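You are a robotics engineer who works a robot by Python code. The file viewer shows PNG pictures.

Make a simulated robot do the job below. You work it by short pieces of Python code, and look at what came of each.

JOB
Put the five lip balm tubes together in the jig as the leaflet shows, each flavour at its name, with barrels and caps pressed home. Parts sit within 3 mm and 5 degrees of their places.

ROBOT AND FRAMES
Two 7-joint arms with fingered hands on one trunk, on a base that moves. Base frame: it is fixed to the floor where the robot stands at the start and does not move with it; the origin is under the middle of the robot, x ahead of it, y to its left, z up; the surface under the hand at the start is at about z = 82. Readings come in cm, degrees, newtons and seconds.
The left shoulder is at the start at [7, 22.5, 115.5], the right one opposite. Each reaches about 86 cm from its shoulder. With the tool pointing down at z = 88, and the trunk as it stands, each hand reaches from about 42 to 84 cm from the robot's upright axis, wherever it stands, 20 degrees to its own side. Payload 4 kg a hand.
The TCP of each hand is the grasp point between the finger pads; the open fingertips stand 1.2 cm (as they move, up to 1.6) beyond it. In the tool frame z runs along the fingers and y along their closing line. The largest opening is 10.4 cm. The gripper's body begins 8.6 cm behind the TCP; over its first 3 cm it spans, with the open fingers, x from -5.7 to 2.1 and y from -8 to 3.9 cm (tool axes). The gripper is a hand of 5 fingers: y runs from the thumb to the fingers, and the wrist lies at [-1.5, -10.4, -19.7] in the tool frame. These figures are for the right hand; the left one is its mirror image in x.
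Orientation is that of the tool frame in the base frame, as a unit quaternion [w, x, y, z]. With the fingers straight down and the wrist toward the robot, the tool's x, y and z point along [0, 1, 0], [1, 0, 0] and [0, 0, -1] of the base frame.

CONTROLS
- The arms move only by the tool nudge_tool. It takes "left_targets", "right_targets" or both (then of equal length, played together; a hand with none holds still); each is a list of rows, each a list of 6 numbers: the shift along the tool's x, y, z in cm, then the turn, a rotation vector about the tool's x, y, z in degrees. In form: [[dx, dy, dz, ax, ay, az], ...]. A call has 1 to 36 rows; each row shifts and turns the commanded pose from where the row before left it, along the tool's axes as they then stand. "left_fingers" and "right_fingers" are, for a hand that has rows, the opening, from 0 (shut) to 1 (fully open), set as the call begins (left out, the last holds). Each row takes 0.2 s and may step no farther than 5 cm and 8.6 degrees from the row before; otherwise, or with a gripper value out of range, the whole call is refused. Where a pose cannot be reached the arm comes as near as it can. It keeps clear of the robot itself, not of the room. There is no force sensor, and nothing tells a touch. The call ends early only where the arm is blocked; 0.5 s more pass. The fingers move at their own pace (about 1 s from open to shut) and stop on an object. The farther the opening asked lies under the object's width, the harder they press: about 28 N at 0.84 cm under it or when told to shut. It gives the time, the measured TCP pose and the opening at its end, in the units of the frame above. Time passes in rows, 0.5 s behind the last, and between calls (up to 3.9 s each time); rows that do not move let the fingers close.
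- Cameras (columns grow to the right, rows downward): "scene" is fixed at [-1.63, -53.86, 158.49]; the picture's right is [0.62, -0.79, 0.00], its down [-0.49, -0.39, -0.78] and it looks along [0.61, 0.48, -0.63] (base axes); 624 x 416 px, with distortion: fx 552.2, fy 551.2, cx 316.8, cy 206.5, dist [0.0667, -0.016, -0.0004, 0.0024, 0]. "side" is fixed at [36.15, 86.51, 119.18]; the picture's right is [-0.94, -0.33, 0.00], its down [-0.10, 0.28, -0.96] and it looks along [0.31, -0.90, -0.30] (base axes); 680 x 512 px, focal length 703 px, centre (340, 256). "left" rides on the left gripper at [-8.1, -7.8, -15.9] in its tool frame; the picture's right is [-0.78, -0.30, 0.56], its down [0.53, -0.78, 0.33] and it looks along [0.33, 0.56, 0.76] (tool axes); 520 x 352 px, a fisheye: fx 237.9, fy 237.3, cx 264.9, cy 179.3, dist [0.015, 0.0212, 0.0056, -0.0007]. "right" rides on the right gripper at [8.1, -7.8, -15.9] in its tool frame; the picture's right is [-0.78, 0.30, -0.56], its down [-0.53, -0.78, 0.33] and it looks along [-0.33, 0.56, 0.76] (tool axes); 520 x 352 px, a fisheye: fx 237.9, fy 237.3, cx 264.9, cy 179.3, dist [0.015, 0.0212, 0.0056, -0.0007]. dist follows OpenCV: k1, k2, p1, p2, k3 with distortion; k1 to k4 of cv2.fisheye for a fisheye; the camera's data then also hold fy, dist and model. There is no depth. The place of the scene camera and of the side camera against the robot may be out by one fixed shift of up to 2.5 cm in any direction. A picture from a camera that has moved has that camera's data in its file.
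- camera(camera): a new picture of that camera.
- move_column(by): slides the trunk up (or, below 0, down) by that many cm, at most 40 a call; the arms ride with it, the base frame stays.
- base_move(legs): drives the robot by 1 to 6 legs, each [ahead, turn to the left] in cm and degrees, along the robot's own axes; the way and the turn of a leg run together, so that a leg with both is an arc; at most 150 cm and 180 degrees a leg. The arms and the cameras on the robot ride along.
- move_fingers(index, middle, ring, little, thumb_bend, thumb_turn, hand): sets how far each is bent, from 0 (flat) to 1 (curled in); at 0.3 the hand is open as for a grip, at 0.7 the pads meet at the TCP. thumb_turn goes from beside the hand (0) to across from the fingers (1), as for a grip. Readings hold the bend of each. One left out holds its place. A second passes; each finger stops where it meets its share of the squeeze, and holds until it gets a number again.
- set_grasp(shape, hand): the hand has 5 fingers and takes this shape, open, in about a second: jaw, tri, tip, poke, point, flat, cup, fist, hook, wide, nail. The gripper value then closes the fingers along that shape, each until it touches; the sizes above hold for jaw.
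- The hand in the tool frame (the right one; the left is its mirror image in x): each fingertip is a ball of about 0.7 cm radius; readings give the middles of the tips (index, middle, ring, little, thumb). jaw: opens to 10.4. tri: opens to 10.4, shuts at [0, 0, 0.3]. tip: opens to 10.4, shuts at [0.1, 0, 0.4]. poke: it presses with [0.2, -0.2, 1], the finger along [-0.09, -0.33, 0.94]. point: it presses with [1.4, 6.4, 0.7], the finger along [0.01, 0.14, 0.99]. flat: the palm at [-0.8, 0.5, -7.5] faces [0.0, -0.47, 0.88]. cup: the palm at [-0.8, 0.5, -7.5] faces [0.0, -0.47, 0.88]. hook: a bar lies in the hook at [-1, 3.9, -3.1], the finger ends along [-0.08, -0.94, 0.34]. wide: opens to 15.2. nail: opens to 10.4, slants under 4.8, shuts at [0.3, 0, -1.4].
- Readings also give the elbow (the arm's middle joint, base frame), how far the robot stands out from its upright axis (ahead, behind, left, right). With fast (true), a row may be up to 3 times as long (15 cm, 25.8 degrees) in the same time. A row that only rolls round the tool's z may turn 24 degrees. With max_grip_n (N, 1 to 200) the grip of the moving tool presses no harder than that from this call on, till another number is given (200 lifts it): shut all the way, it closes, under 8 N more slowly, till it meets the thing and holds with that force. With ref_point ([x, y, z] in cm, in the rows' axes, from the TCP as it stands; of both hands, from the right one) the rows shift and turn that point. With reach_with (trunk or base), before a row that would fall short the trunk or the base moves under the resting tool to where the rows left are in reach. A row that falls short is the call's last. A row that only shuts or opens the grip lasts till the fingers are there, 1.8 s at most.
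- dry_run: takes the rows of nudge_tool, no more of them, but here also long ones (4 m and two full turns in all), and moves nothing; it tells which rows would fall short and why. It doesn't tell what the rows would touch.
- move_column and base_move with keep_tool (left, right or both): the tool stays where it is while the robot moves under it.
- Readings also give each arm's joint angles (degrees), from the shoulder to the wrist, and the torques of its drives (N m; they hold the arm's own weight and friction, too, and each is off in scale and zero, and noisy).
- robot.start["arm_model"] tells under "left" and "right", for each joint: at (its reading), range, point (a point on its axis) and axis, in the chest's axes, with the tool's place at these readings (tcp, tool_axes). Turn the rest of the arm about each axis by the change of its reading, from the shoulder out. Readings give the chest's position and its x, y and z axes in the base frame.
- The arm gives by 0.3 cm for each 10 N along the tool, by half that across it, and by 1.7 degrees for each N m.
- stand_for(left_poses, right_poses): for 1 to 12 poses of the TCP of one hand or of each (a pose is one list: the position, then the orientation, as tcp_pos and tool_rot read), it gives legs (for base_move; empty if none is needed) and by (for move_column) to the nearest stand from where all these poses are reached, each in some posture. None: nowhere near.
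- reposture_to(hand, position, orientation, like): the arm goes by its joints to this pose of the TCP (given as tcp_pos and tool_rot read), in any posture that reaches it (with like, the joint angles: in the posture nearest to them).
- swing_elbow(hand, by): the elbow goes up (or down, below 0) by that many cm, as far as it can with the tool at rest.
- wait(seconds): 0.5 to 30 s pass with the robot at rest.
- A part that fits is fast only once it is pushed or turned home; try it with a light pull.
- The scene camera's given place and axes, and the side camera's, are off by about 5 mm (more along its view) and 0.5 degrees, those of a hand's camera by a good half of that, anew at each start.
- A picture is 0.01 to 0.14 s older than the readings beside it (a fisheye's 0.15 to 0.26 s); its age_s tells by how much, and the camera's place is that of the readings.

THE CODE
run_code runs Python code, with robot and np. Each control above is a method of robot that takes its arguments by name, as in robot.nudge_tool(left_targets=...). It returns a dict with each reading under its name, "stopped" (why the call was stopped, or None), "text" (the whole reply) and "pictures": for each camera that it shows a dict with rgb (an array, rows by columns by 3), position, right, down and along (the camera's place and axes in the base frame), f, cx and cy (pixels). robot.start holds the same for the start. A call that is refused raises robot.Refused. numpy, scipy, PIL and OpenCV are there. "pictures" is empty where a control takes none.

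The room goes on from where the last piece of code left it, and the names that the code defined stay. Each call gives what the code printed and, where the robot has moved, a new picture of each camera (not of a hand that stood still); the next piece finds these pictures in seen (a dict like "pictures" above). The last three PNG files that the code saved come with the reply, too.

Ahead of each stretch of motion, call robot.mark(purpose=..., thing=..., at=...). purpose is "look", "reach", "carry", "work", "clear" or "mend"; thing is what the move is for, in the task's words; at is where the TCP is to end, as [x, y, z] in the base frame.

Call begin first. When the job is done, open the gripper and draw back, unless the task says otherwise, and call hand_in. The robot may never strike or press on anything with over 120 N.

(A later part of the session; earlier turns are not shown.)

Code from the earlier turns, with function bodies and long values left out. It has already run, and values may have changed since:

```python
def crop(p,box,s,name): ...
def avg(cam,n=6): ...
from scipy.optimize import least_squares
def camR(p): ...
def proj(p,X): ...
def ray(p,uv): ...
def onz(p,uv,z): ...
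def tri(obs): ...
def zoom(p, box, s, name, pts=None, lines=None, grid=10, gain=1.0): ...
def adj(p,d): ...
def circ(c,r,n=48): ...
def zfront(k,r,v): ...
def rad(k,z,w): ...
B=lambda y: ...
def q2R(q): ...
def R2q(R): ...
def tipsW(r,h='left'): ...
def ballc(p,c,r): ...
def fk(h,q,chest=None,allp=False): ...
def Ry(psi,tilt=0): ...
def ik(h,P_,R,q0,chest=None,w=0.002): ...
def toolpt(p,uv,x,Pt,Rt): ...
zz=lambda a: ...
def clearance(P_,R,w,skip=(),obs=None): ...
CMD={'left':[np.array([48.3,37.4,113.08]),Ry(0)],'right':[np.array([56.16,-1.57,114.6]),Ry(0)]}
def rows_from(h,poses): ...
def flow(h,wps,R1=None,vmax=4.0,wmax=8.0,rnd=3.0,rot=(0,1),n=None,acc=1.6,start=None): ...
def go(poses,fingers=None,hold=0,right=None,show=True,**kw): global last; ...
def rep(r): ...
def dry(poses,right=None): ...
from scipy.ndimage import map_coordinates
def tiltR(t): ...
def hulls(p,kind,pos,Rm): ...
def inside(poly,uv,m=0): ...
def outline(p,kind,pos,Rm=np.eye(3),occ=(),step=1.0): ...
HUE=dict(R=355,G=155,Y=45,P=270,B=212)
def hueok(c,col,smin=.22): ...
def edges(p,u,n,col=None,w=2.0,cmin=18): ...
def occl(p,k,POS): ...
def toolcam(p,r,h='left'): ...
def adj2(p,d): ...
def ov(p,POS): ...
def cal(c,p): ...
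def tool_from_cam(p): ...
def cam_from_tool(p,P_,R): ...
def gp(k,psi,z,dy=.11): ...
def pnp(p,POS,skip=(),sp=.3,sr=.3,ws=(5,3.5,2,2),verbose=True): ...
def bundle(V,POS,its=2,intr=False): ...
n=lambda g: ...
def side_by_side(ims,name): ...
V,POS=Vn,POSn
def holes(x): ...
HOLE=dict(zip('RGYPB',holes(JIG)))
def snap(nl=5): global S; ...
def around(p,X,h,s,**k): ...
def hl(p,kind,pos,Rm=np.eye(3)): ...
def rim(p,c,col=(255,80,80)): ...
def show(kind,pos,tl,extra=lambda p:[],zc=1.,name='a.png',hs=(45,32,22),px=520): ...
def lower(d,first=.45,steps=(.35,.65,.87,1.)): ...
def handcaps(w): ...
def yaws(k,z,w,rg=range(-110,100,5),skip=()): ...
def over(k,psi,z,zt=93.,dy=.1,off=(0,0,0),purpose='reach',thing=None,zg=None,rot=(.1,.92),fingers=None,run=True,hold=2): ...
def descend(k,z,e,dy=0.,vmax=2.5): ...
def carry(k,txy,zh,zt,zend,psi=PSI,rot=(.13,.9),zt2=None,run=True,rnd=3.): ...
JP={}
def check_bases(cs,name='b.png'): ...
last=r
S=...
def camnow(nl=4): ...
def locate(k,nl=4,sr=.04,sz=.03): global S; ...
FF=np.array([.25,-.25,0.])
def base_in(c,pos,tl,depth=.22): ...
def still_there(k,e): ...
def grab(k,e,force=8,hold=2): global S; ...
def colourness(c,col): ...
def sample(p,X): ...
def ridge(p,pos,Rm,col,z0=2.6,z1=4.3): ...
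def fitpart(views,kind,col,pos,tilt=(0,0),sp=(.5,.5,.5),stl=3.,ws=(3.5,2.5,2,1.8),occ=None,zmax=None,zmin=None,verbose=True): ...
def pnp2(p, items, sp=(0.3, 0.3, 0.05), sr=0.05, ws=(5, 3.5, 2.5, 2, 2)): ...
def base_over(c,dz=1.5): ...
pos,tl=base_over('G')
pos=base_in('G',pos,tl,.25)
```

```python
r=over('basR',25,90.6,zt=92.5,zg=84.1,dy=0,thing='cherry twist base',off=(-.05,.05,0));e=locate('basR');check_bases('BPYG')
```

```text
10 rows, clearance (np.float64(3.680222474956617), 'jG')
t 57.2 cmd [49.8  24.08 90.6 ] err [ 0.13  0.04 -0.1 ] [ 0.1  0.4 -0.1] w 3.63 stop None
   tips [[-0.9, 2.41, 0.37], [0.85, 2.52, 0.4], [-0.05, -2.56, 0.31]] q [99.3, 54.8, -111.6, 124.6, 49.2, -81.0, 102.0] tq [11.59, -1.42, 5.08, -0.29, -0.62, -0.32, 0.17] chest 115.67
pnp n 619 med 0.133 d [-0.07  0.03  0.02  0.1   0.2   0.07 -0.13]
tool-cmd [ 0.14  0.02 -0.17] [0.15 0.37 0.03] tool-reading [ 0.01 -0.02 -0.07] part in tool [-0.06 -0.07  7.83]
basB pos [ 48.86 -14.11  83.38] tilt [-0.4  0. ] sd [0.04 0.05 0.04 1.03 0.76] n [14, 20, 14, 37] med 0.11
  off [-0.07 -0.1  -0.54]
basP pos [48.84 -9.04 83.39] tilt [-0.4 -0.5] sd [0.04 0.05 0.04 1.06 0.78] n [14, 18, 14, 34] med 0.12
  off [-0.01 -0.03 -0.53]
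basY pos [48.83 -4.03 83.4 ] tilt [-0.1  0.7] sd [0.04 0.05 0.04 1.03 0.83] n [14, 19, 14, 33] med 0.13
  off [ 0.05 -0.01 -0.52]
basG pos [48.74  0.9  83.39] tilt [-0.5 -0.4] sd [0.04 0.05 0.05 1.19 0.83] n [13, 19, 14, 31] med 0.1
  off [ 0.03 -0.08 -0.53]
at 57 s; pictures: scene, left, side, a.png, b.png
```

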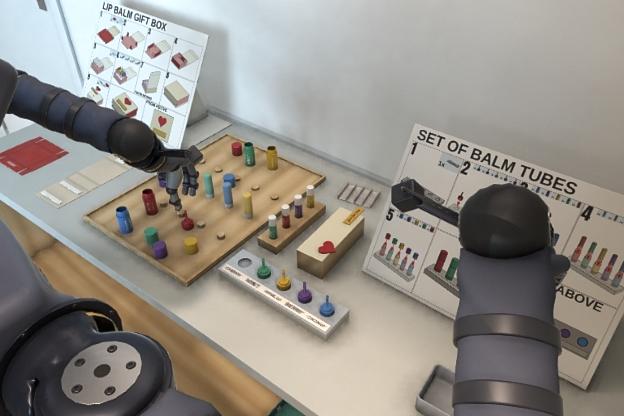

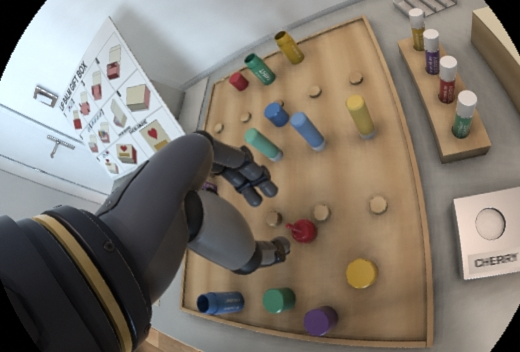

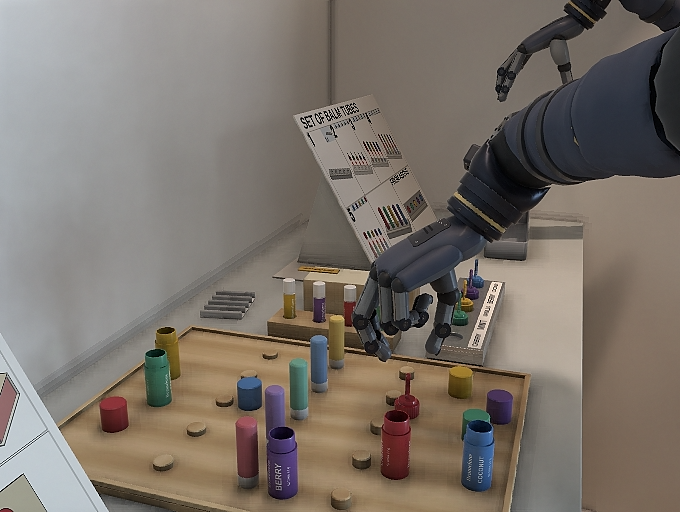

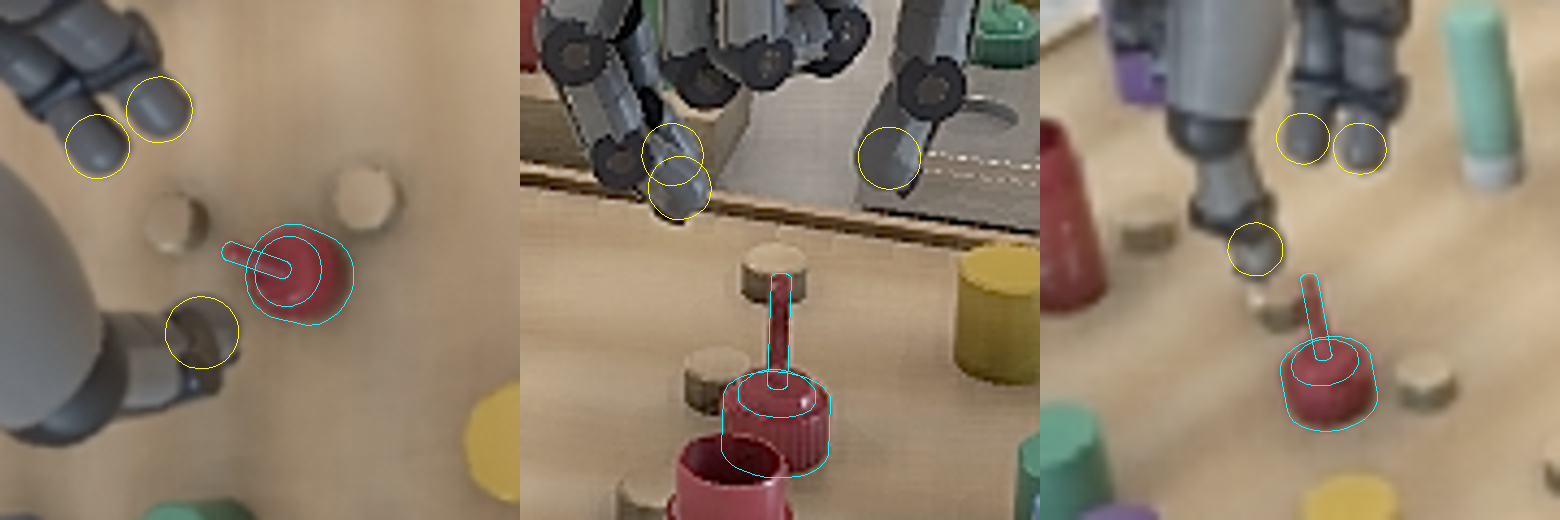

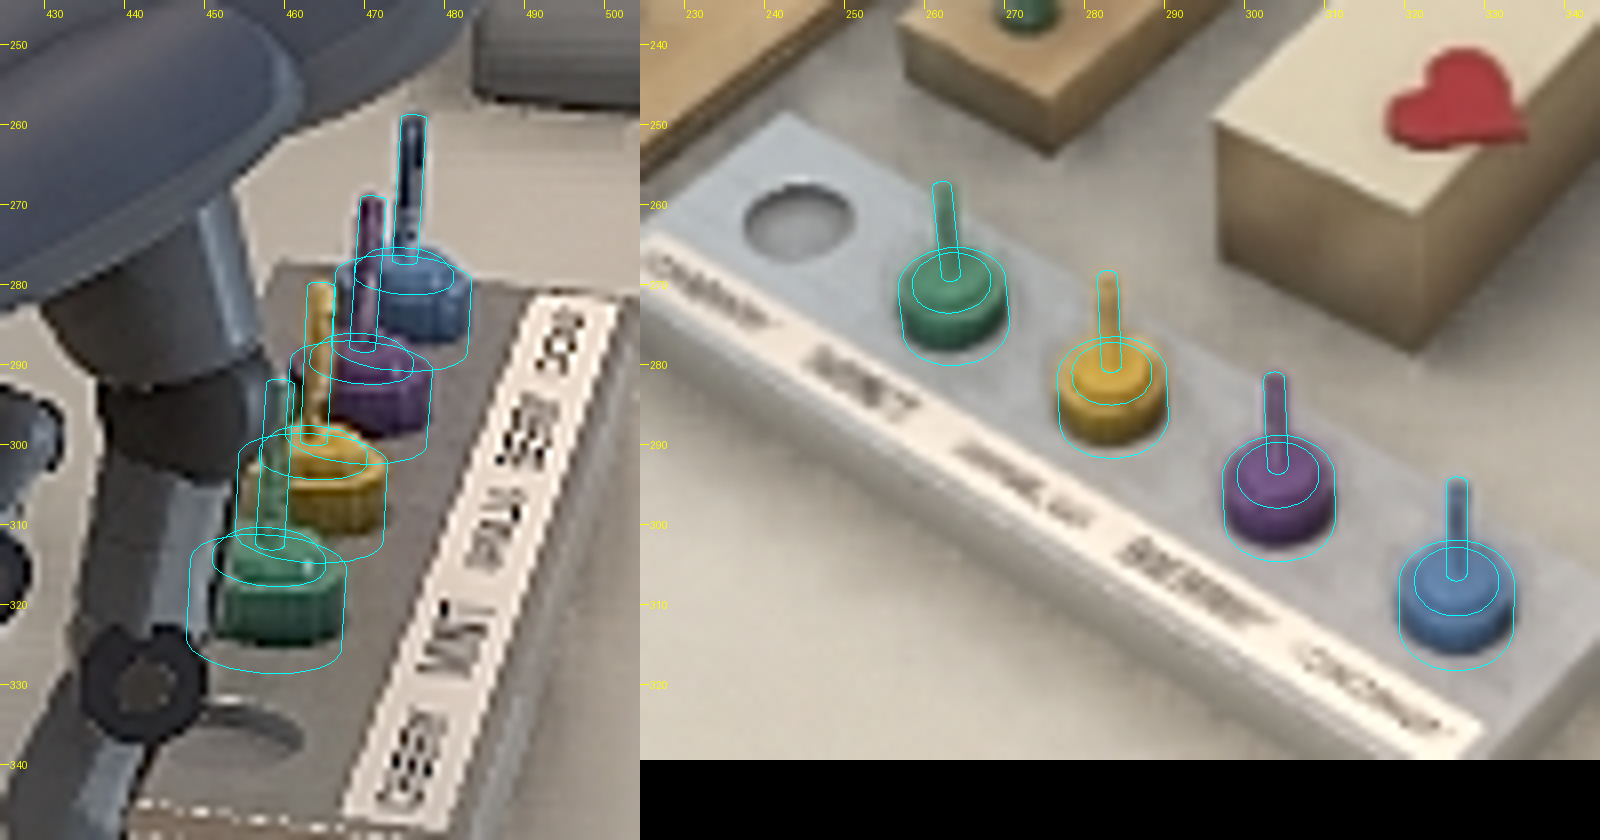

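```python
e[2]=-.1
descend('basR',84.14,e);a=grab('basR',e)
import shutil;shutil.copy('a.png','g.png')
assert 1.7<last['left_grip_width']<2.4
FF=np.array([.12,-.2,0.])
carry('basR',HOLE['R'][:2],86.6,91.5,85.2,zt2=91.5)
pos,tl=base_over('R')
```

```text
t 58.6 cmd [49.72 24.01 84.24] err [-0.05 -0.01 -0.01] [ 0.1  0.4 -0.1] w 3.63 stop None
   tips [[-0.9, 2.41, 0.37], [0.85, 2.52, 0.4], [-0.05, -2.56, 0.31]] q [92.9, 52.4, -116.6, 121.8, 40.4, -76.6, 107.8] tq [11.54, -0.94, 4.99, 0.04, -0.67, -0.29, 0.08] chest 115.44
colour share 1.0
t 60.1 cmd [49.72 24.01 84.24] err [-0.09 -0.04  0.02] [ 0.1  0.4 -0.1] w 1.95 stop None
   tips [[-0.87, 1.61, 0.42], [0.92, 1.66, 0.35], [-0.01, -1.93, 0.3]] q [92.9, 52.4, -116.5, 121.8, 40.5, -76.7, 107.7] tq [11.48, -0.47, 4.9, -0.07, -0.58, -0.34, 0.12] chest 115.44
pnp n 668 med 0.135 d [ 0.03  0.03 -0.08  0.14  0.18  0.03 -0.11]
tool-cmd [ 0.04 -0.06 -0.14] part in tool [0.02 0.13 1.49]
10 rows, clearance (np.float64(1.179209309776383), 'q4')
t 62.7 cmd [48.51  6.17 86.6 ] err [0.25 0.11 0.18] [ 0.   0.4 -0.1] w 1.97 stop None
   tips [[-0.88, 1.4, 0.29], [0.91, 1.45, 0.43], [-0.01, -1.93, 0.3]] q [94.6, 36.8, -112.6, 119.4, 45.5, -55.7, 75.6] tq [12.98, -0.36, 5.57, -0.04, -0.55, 0.07, 0.15] chest 115.41
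pnp n 172 med 0.095 d [-0.16 -0.08 -0.03  0.29  0.01 -0.02]
basR pos [48.79  6.14 85.25] tilt [-1.7  0.9] sd [0.02 0.05 0.02 1.33 0.56] n [14, 60, 14, 57] med 0.14
basR pos [48.79  6.21 85.24] tilt [0.6 0.8] sd [0.02 0.01 0.02 0.42 0.51] n [14, 63, 14, 58, 14, 97] med 0.18
off [0.16519423 0.24167463 1.32353148] part-cmd [ 0.28519423  0.04167463 -1.3557534 ]
at 63 s; pictures: scene, left, side, g.png, a.png
```

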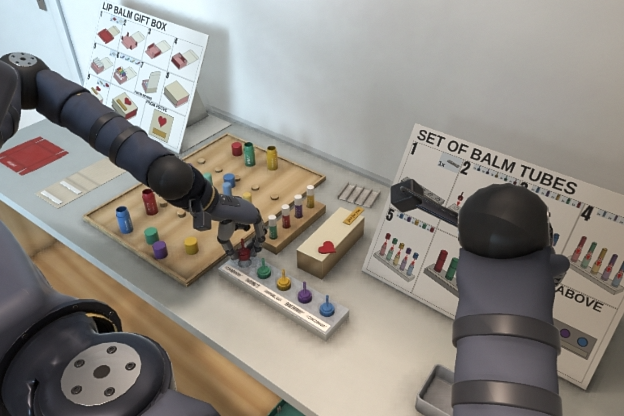

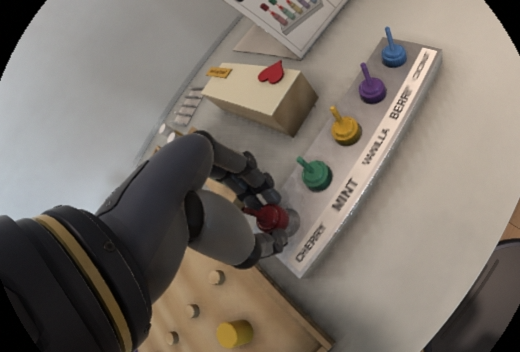

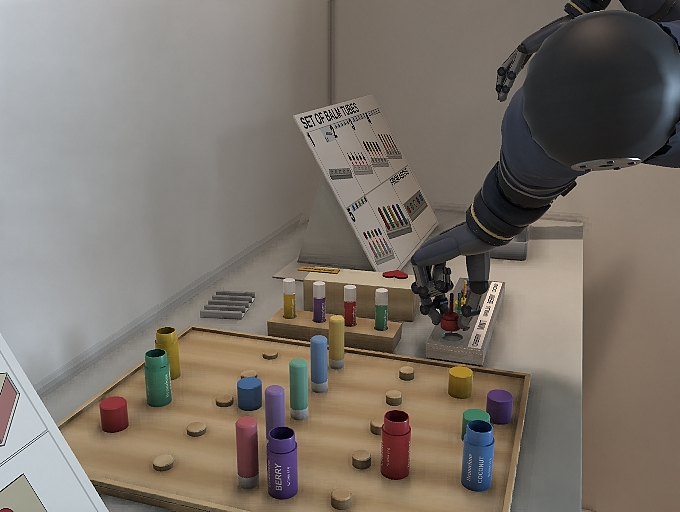

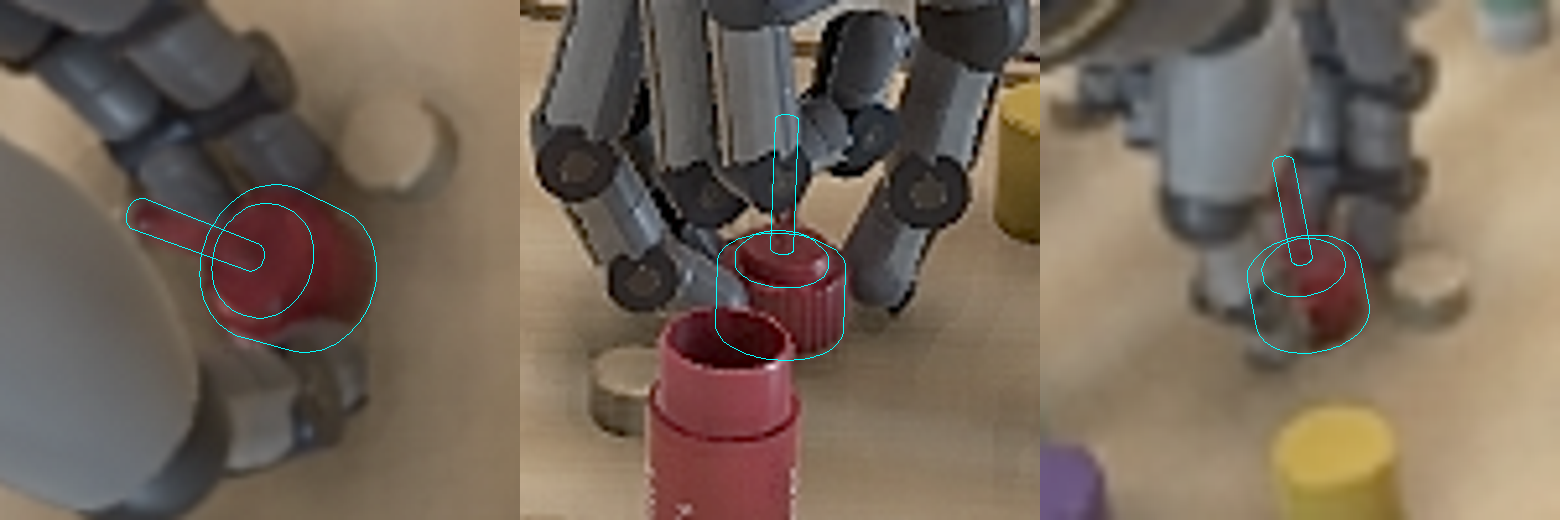

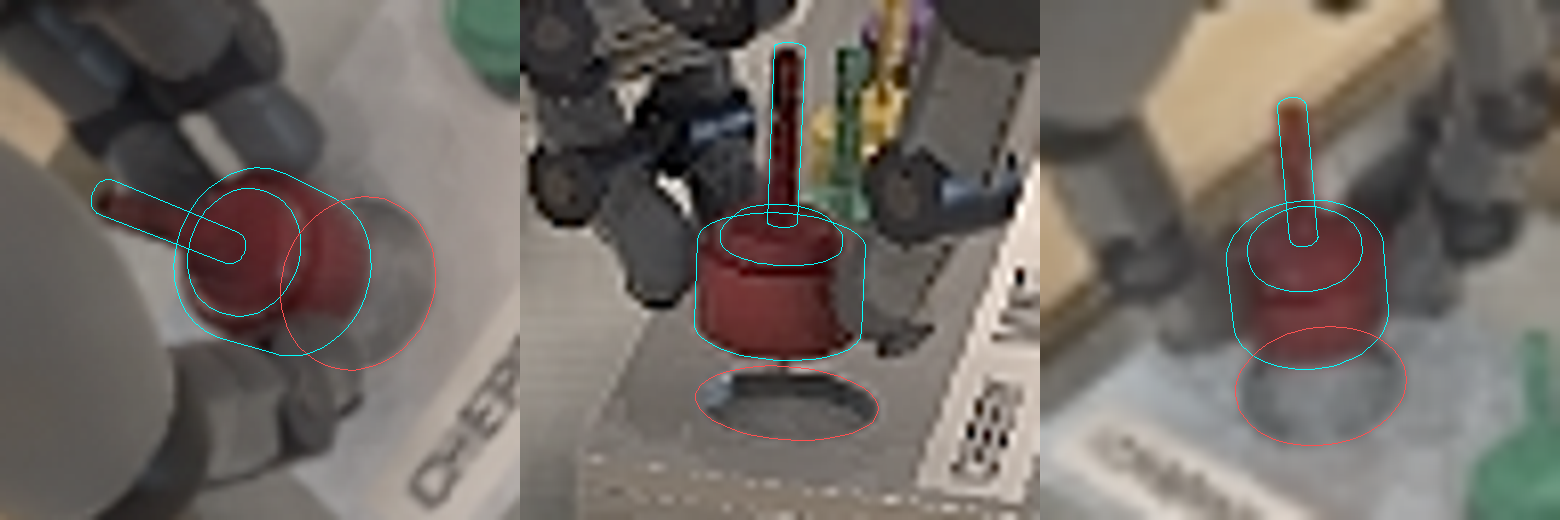

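```python
pos[1]-=.02
pos=base_in('R',pos,tl,.22)
gone=[]
for c in 'BPYGR':
    yaws('bar'+c,86.6,3.6,range(-90,95,10),gone);gone.append('bar'+c)
```

```text
t 63.9 cmd [48.34  5.95 85.06] err [ 0.14 -0.04  0.21] [-0.1  0.4 -0.1] w 2.01 stop None
   tips [[-0.88, 1.4, 0.29], [0.91, 1.45, 0.43], [0.01, -1.79, 0.28]] q [92.2, 36.2, -112.9, 119.0, 42.5, -55.8, 77.0] tq [11.39, -0.24, 4.18, 0.6, -0.13, 0.2, 0.08] chest 115.42
basR pos [48.6   5.84 83.69] tilt [-3.5  0.5] sd [0.03 0.06 0.04 1.28 0.64] n [14, 26, 14, 27] med 0.11
off [-0.02502473 -0.1360156  -0.22665971]
t 65.6 cmd [48.34  5.95 85.16] err [ 0.16 -0.01  0.04] [-0.1  0.5 -0.1] w 3.34 stop None
   tips [[-0.89, 2.04, 0.23], [0.84, 2.29, 0.33], [-0.06, -1.8, 0.08]] q [92.1, 36.2, -112.9, 119.0, 42.5, -55.8, 77.0] tq [12.49, -0.27, 5.06, -0.12, -0.65, -0.02, 0.12] chest 115.41
basR pos [48.68  5.82 83.4 ] tilt [-1.2  1.6] sd [0.05 0.07 0.05 1.45 0.91] n [14, 19, 14, 28] med 0.14
off [ 0.04907679 -0.1487448  -0.52350546]
barB -90:1.9 -80:2.0 -70:2.0 -60:1.9 -50:1.8 -40:1.6 -30:1.6 -20:1.0 -10:0.6 0:0.6 10:0.8 20:1.0 30:1.0 40:1.3 50:1.8 60:2.4 70:2.9 80:2.8 90:2.7
barP -90:0.4 -80:0.4 -70:0.3 -60:0.4 -50:-0.0 -40:-0.5 -30:-0.9 -20:-1.4 -10:-1.5 0:-1.0 10:-1.2 20:-1.7 30:-1.1 40:-0.6 50:-0.1 60:0.4 70:0.8 80:1.3 90:1.7
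barY -90:1.1 -80:0.8 -70:0.7 -60:0.7 -50:0.9 -40:1.3 -30:1.7 -20:2.2 -10:2.5 0:2.2 10:1.9 20:1.8 30:1.7 40:1.5 50:1.2 60:1.0 70:1.0 80:0.4 90:-0.3
barG -90:1.6 -80:1.8 -70:2.1 -60:2.4 -50:2.8 -40:3.2 -30:3.7 -20:3.9 -10:3.5 0:3.0 10:2.6 20:2.2 30:1.8 40:1.5 50:1.2 60:1.1 70:1.2 80:1.3 90:1.3
barR -90:2.9 -80:2.6 -70:2.3 -60:2.1 -50:2.0 -40:1.9 -30:1.9 -20:1.9 -10:1.9 0:1.9 10:1.9 20:1.9 30:1.9 40:1.9 50:2.0 60:2.2 70:2.4 80:2.6 90:2.9
at 66 s; pictures: scene, left, side, a.png
```

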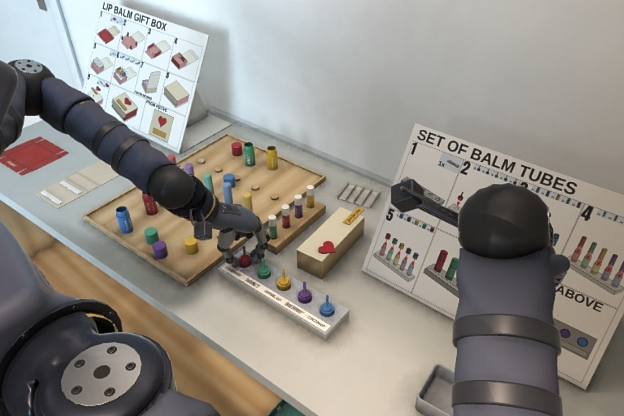

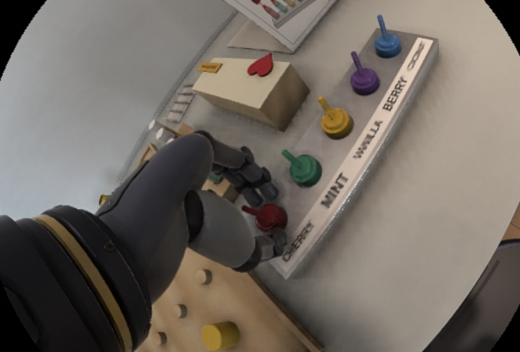

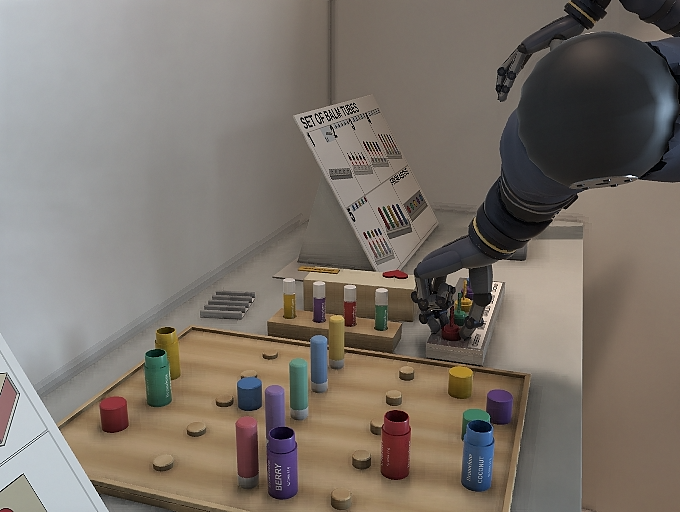

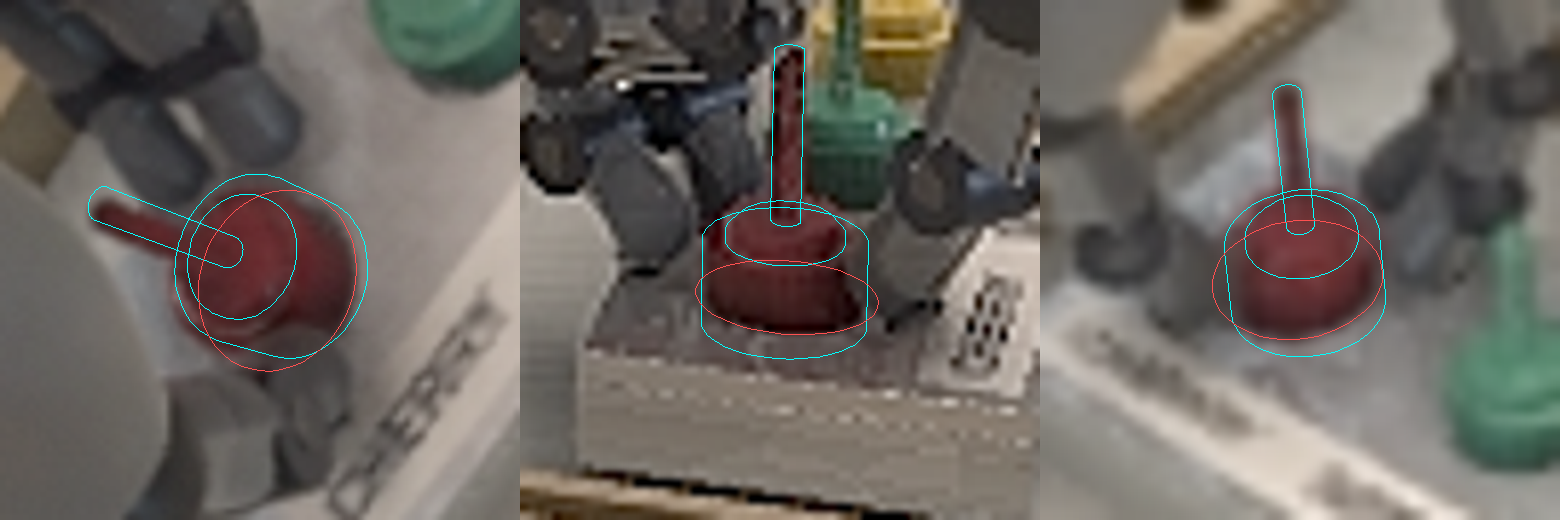

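```python
r=over('barB',-35,91.5,zt=92.5,zg=86.7,dy=0,thing='coconut barrel',off=(0,.05,0),fingers=.37);e=locate('barB');check_bases('BPYGR')
```

```text
11 rows, clearance (np.float64(3.196056144255426), 'jR')
t 68.5 cmd [41.24 33.47 91.5 ] err [-0.    0.05  0.09] [-0.3 -0.   0. ] w 4.0 stop None
   tips [[-0.89, 2.67, 0.37], [0.99, 2.58, 0.38], [0.03, -2.82, 0.28]] q [109.9, 94.9, -117.1, 126.1, 87.3, -48.2, -4.4] tq [5.0, -4.38, 5.39, 0.19, 0.05, 0.65, 0.14] chest 115.21
pnp n 481 med 0.086 d [ 0.01  0.22 -0.04 -0.17  0.09  0.04 -0.1 ]
tool-cmd [ 0.13  0.14 -0.08] [-0.3   0.09  0.05] tool-reading [ 0.13  0.1  -0.17] part in tool [-0.19 -0.01  8.82]
basB pos [ 48.9  -14.09  83.36] tilt [-0.1 -0.6] sd [0.07 0.06 0.06 1.06 1.14] n [6, 4, 14, 36] med 0.1
  off [-0.03 -0.07 -0.56]
basP pos [48.7  -9.19 83.63] tilt [-0.  -1.4] sd [0.07 0.06 0.07 1.04 1.26] n [0, 5, 14, 34] med 0.08
  off [-0.16 -0.17 -0.29]
basY pos [48.79 -4.05 83.42] tilt [ 1.1 -0.4] sd [0.11 0.11 0.15 1.47 1.3 ] n [0, 0, 14, 33] med 0.06
  off [ 0.01 -0.03 -0.5 ]
basG pos [48.73  0.9  83.41] tilt [ 0.1 -1. ] sd [0.13 0.13 0.17 1.32 1.57] n [0, 0, 14, 32] med 0.08
  off [ 0.02 -0.08 -0.51]
basR pos [48.66  5.93 83.41] tilt [ 2.1 -2.1] sd [0.07 0.07 0.06 1.39 1.29] n [3, 1, 14, 31] med 0.07
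  off [ 0.03 -0.04 -0.51]
at 69 s; pictures: scene, left, side, a.png, b.png
```

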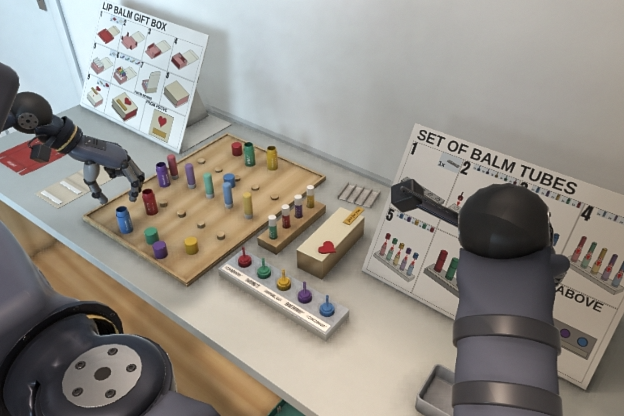

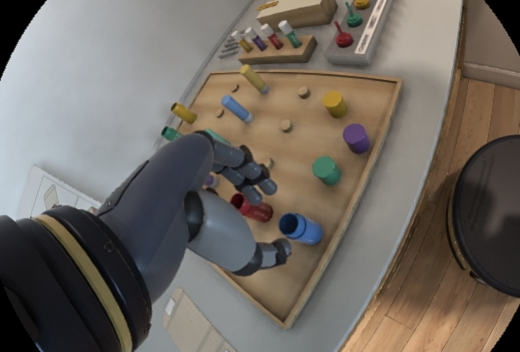

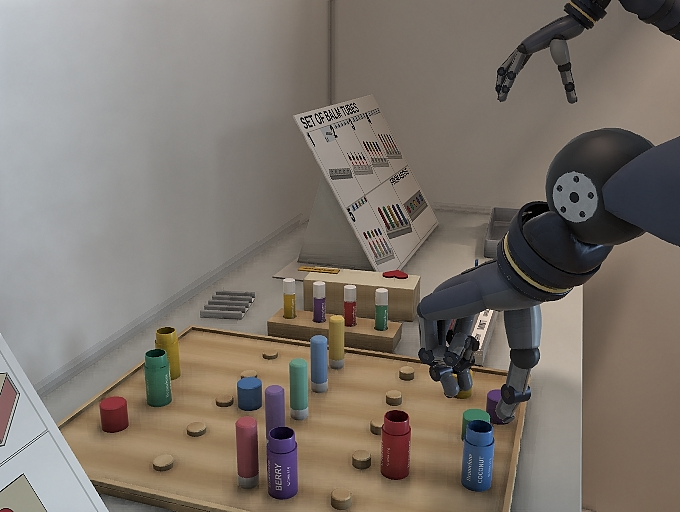

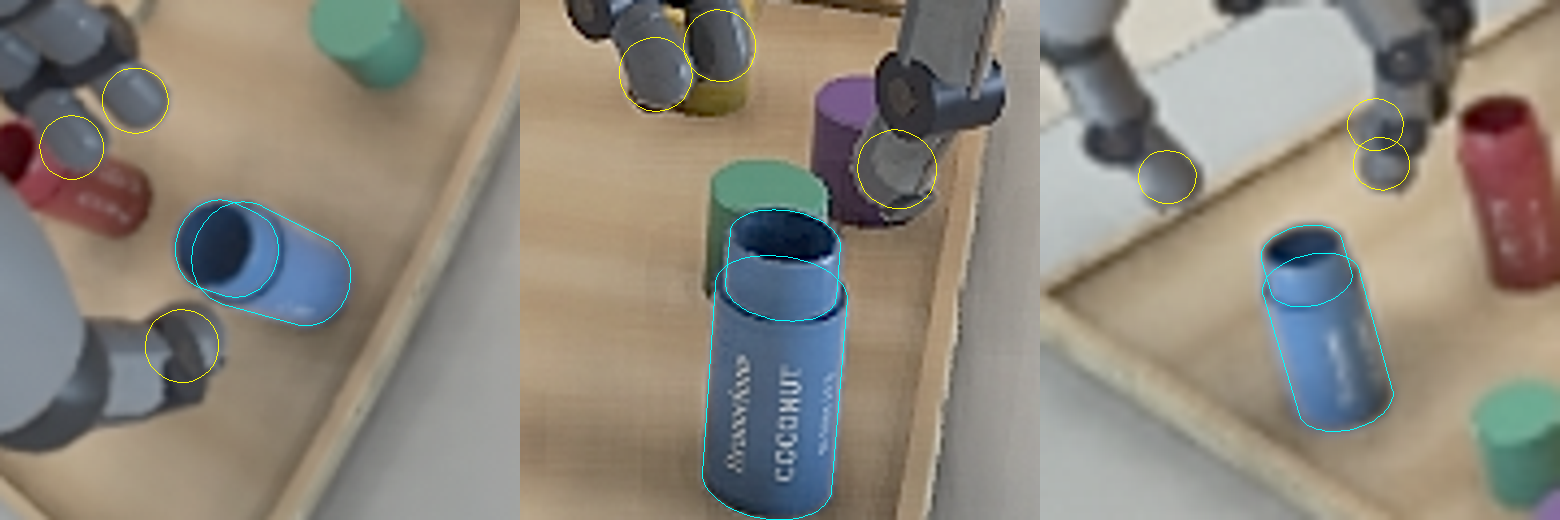

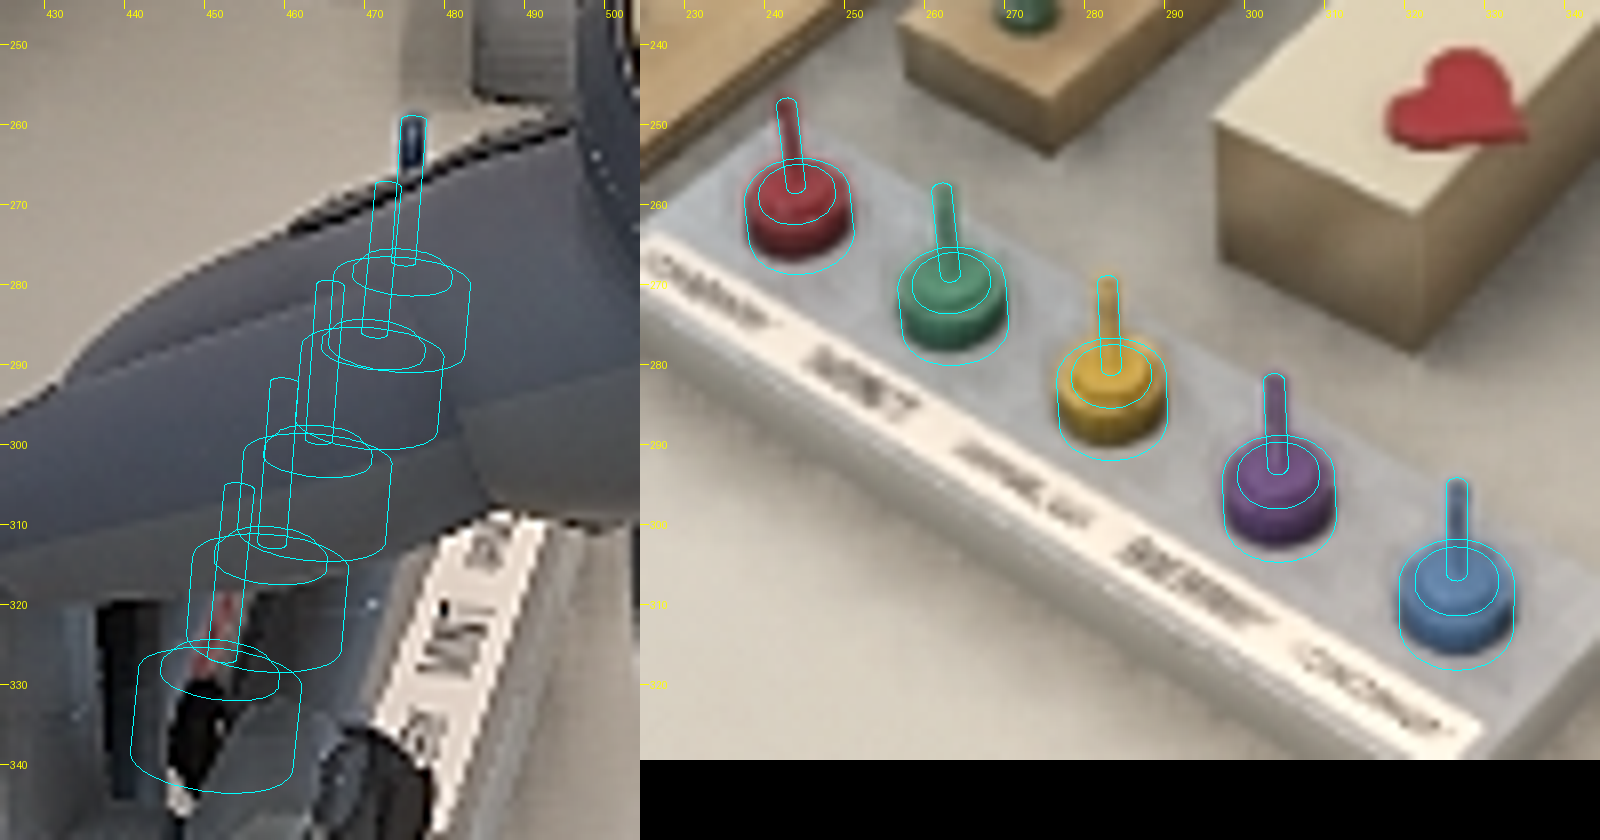

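```python
JP={c:np.array([*v,83.39]) for c,v in dict(B=(48.86,-14.10),P=(48.84,-9.04),Y=(48.83,-4.03),G=(48.74,.90),R=(48.66,5.91)).items()}
descend('barB',86.65,e,dy=-.05);a=grab('barB',e,force=20)
pos,tl=fitpart([S['left'],S['side'],S['scene']],'bar','B',POS['barB']);print(pos-POS['barB'])
```

```text
t 69.7 cmd [41.15 33.25 86.73] err [0.08 0.04 0.04] [-0.2  0.   0. ] w 4.0 stop None
   tips [[-0.89, 2.67, 0.37], [0.99, 2.58, 0.38], [0.03, -2.82, 0.28]] q [103.9, 92.5, -121.3, 124.6, 81.2, -39.1, -2.5] tq [5.08, -2.43, 5.1, 0.63, 0.19, 0.88, 0.07] chest 115.21
colour share 1.0
t 71.2 cmd [41.15 33.25 86.73] err [0.06 0.05 0.06] [-0.3 -0.   0. ] w 1.59 stop None
   tips [[-0.98, 1.27, 0.4], [0.92, 1.4, 0.46], [0.04, -1.89, 0.23]] q [103.9, 92.6, -121.3, 124.6, 81.2, -39.1, -2.5] tq [4.76, -2.76, 5.21, 0.57, 0.1, 0.75, 0.1] chest 115.21
pnp n 464 med 0.086 d [ 0.02  0.01 -0.02  0.    0.08  0.11 -0.11]
tool-cmd [ 0.2   0.   -0.07] part in tool [ 0.08 -0.19  4.05]
barB pos [41.25 33.44 82.62] tilt [0.4 1.7] sd [0.01 0.01 0.01 0.27 0.19] n [160, 201, 80] med 0.14
[0.00718207 0.01650529 0.02230811]
at 71 s; pictures: scene, left, side, a.png
```

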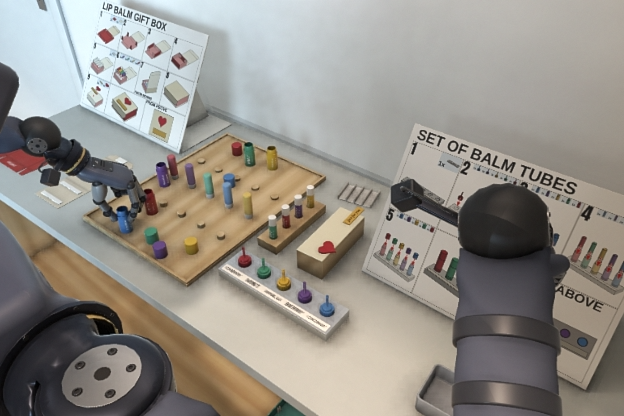

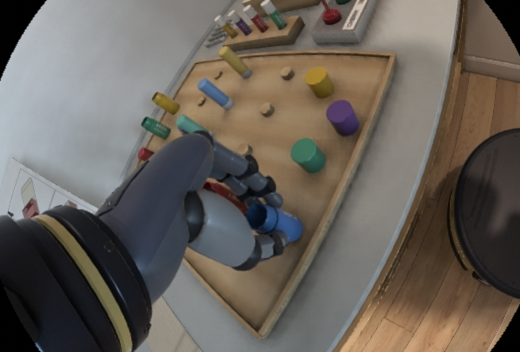

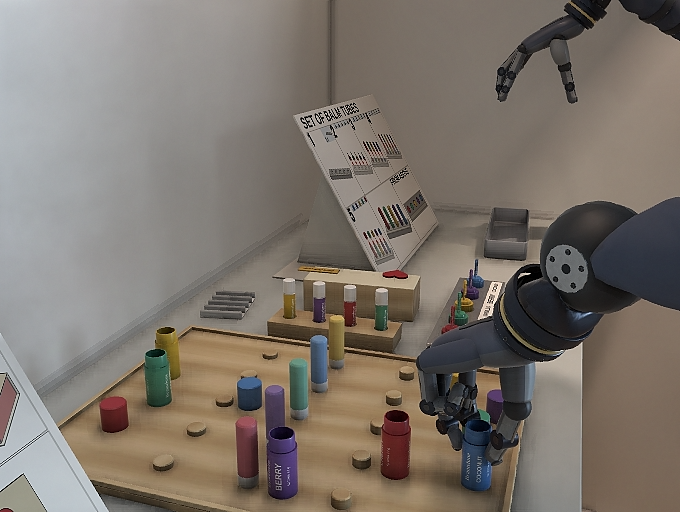

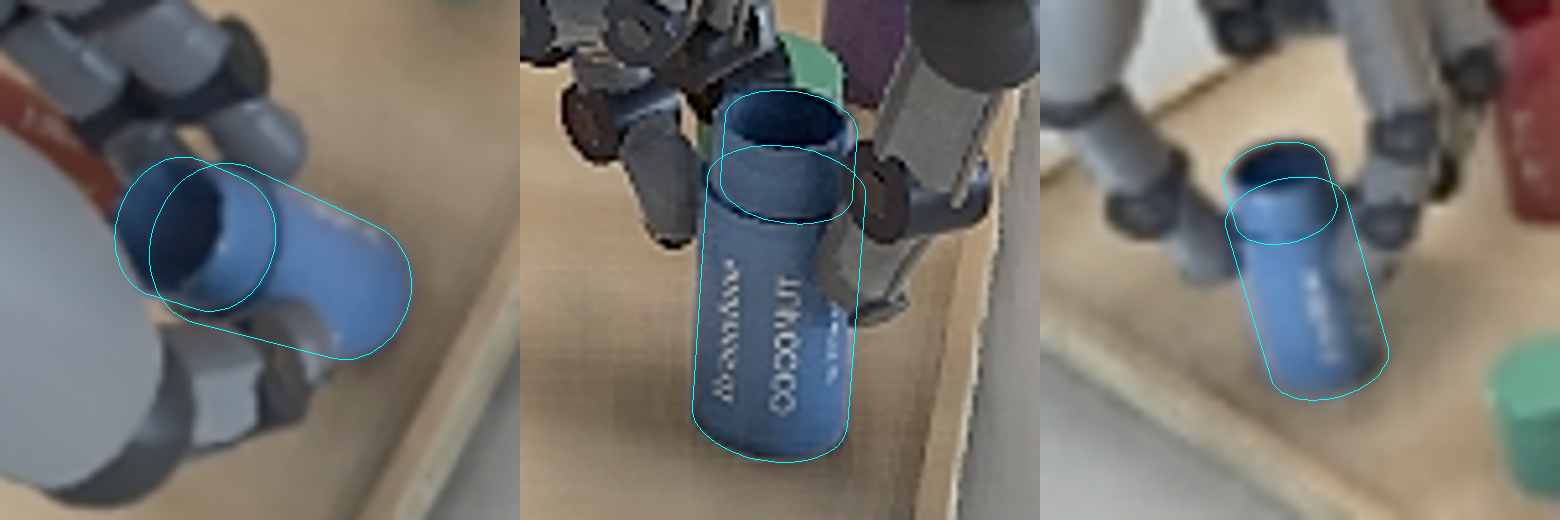

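```python
JIGP={c:[('bas',c,JP[c],(0,0),.6,9)] for c in JP}
def tipocc(p):
    P_=np.array(last['left_tcp_pos'])+[.13,-.08,-.1];R=CMD['left'][1];o=[]
    T=P_+np.array(last['left_fingertips'])[[0,1,4]]@R.T
    if p.get('model')=='fisheye':
        a,b=tool_from_cam(p);T=a+np.array(last['left_fingertips'])[[0,1,4]]@b.T
    for t in T:
        if np.linalg.norm(t-p['position'])<np.linalg.norm(P_-[0,0,.4]-p['position'])+.3:o.append(ballc(p,t,.75))
    return o
def jigcam(c,nl=4,skipown=False):
    it=sum([JIGP[j] for j in JIGP if not(skipown and j==c)],[]);return pnp2(camnow(nl),it)
def held(kind,c,guess,tl=(0,0),tgt=None,zc=3.,hs=(60,45,30),skipown=True,zmin=None,zmax=None,ws=(3.5,2.5,2,1.8),nl=4):
    snap(1);S['left']=jigcam(c,nl,skipown)
    pos,t1=fitpart([S['side'],S['scene']],kind,c,guess,tl,occ=tipocc,zmin=zmin,zmax=zmax,ws=ws)
    pos,tl=fitpart([S['side'],S['scene'],S['left']],kind,c,pos,t1,occ=tipocc,zmin=zmin,zmax=zmax,ws=ws[1:])
    print('off',np.round(pos-tgt,2),'part-cmd',np.round(pos-CMD['left'][0],2))
    show(kind,pos,tl,lambda p:[(l,(255,80,80)) for k_,_,ps_,tl_,_,_ in JIGP[c][-1:] for l in hl(p,k_,ps_,tiltR(tl_))],zc=zc,hs=hs);return pos,tl
FF=np.array([.15,-.2,0.])
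carry('barB',JP['B'][:2],92.9,95.,88.8,zt2=95.5,rnd=2.5)
pos,tl=held('bar','B',CMD['left'][0]+FF-[0,0,4.05],tgt=JP['B']+[0,0,1.4],zc=1.5)
```

```text
16 rows, clearance (np.float64(2.4969765243600657), 'barR')
t 75.0 cmd [ 48.71 -13.9   92.9 ] err [-0.2  -0.07  0.26] [-0.3  0.1 -0.1] w 1.45 stop None
   tips [[-0.98, 1.27, 0.4], [0.81, 1.44, 0.43], [-0.07, -1.91, 0.3]] q [99.2, 2.8, -103.5, 98.5, 59.5, -65.7, 81.7] tq [13.99, 1.35, 5.71, -1.6, -0.68, 0.1, 0.11] chest 115.23
pnp n 116 med 0.145 d [-0.07  0.1  -0.2  -0.01  0.    0.02]
barB pos [ 48.49 -13.99  88.86] tilt [-0.7  0.5] sd [0.02 0.04 0.02 0.76 0.61] n [102, 64] med 0.15
barB pos [ 48.47 -13.87  88.86] tilt [0.5 0.2] sd [0.02 0.03 0.02 0.46 0.34] n [106, 63, 62] med 0.19
off [-0.39  0.23  4.07] part-cmd [-0.24  0.03 -4.04]
at 75 s; pictures: scene, left, side, a.png
```

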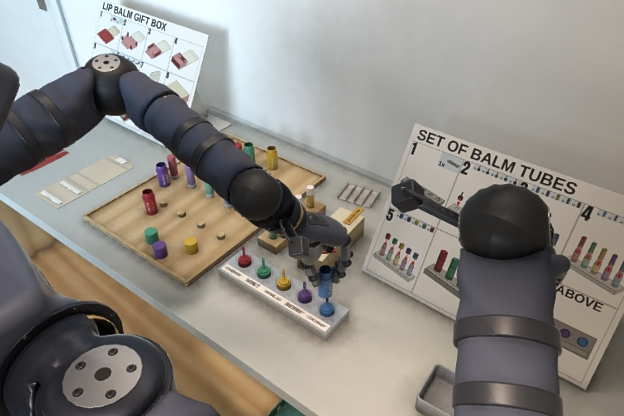

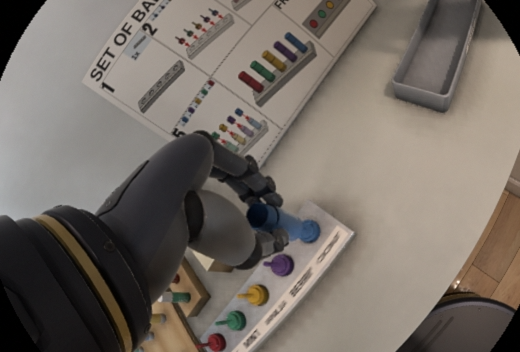

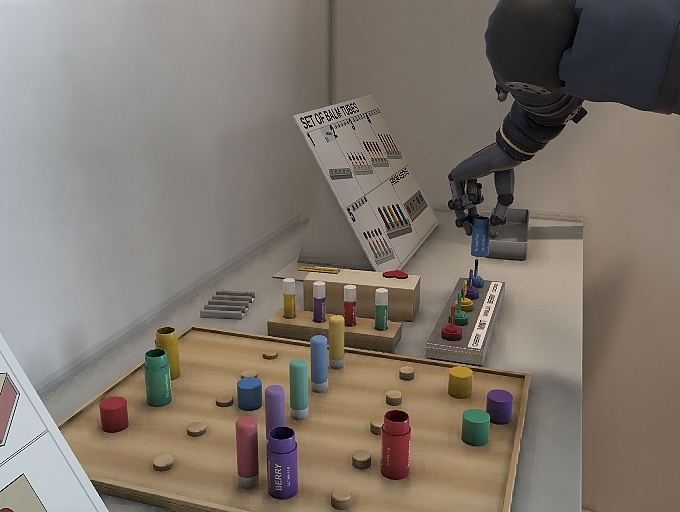

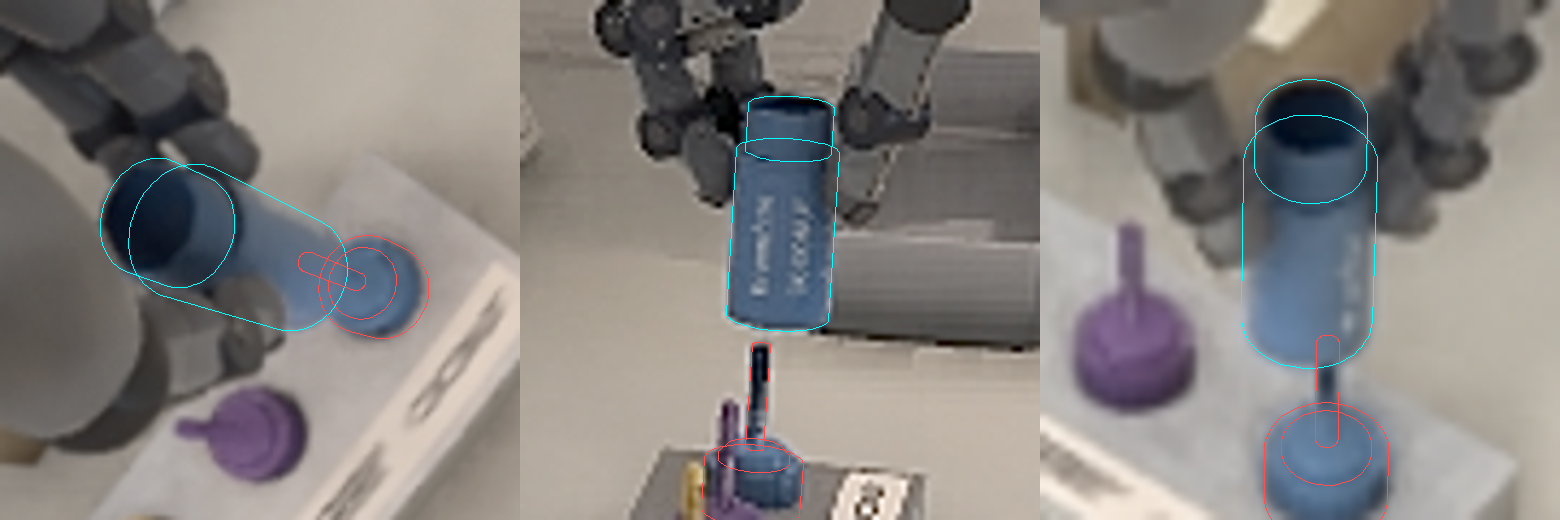

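```python
def shift(d,steps=(.12,.4,.72,.92,1.),first=.12,tl=None,piv=None,hold=2,**kw):
    P0,R0=CMD['left'];d=np.array(d,float);out=[]
    for s in steps:
        f=min(1,s/first);Pn=P0+np.r_[d[:2]*f,d[2]*s];Rn=R0
        if tl is not None:
            Q=tiltR(-np.array(tl)*f);Rn=Q@R0;Pn=Pn+(Q-np.eye(3))@(P0-piv)
        out.append((Pn,Rn))
    return go(out,hold=hold,**kw)
pos[1]=-13.93
d=np.r_[JP['B'][:2],85.65]-pos
shift(d)
pos,tl=held('bar','B',pos+d,tgt=JP['B']+[0,0,1.4],zc=1.5,hs=(50,36,25),ws=(2.5,2,1.8))
```

```text
t 76.5 cmd [ 49.1  -14.07  89.69] err [ 0.11 -0.03  0.14] [-0.3  0.1 -0.1] w 1.47 stop None
   tips [[-0.98, 1.27, 0.4], [0.81, 1.44, 0.43], [-0.02, -1.89, 0.28]] q [95.9, 1.7, -106.5, 96.3, 55.7, -63.2, 82.9] tq [14.65, 0.8, 5.98, -1.22, -0.58, 0.03, 0.09] chest 115.5
pnp n 109 med 0.102 d [-0.16  0.01 -0.1   0.01  0.01 -0.  ]
barB pos [ 49.12 -14.09  85.64] tilt [-0.4  1. ] sd [0.02 0.04 0.02 0.75 0.61] n [94, 62] med 0.13
barB pos [ 49.09 -14.03  85.63] tilt [0.5 1.3] sd [0.02 0.03 0.02 0.47 0.49] n [96, 61, 48] med 0.18
off [0.23 0.07 0.84] part-cmd [-0.    0.04 -4.06]
at 77 s; pictures: scene, left, side, a.png
```

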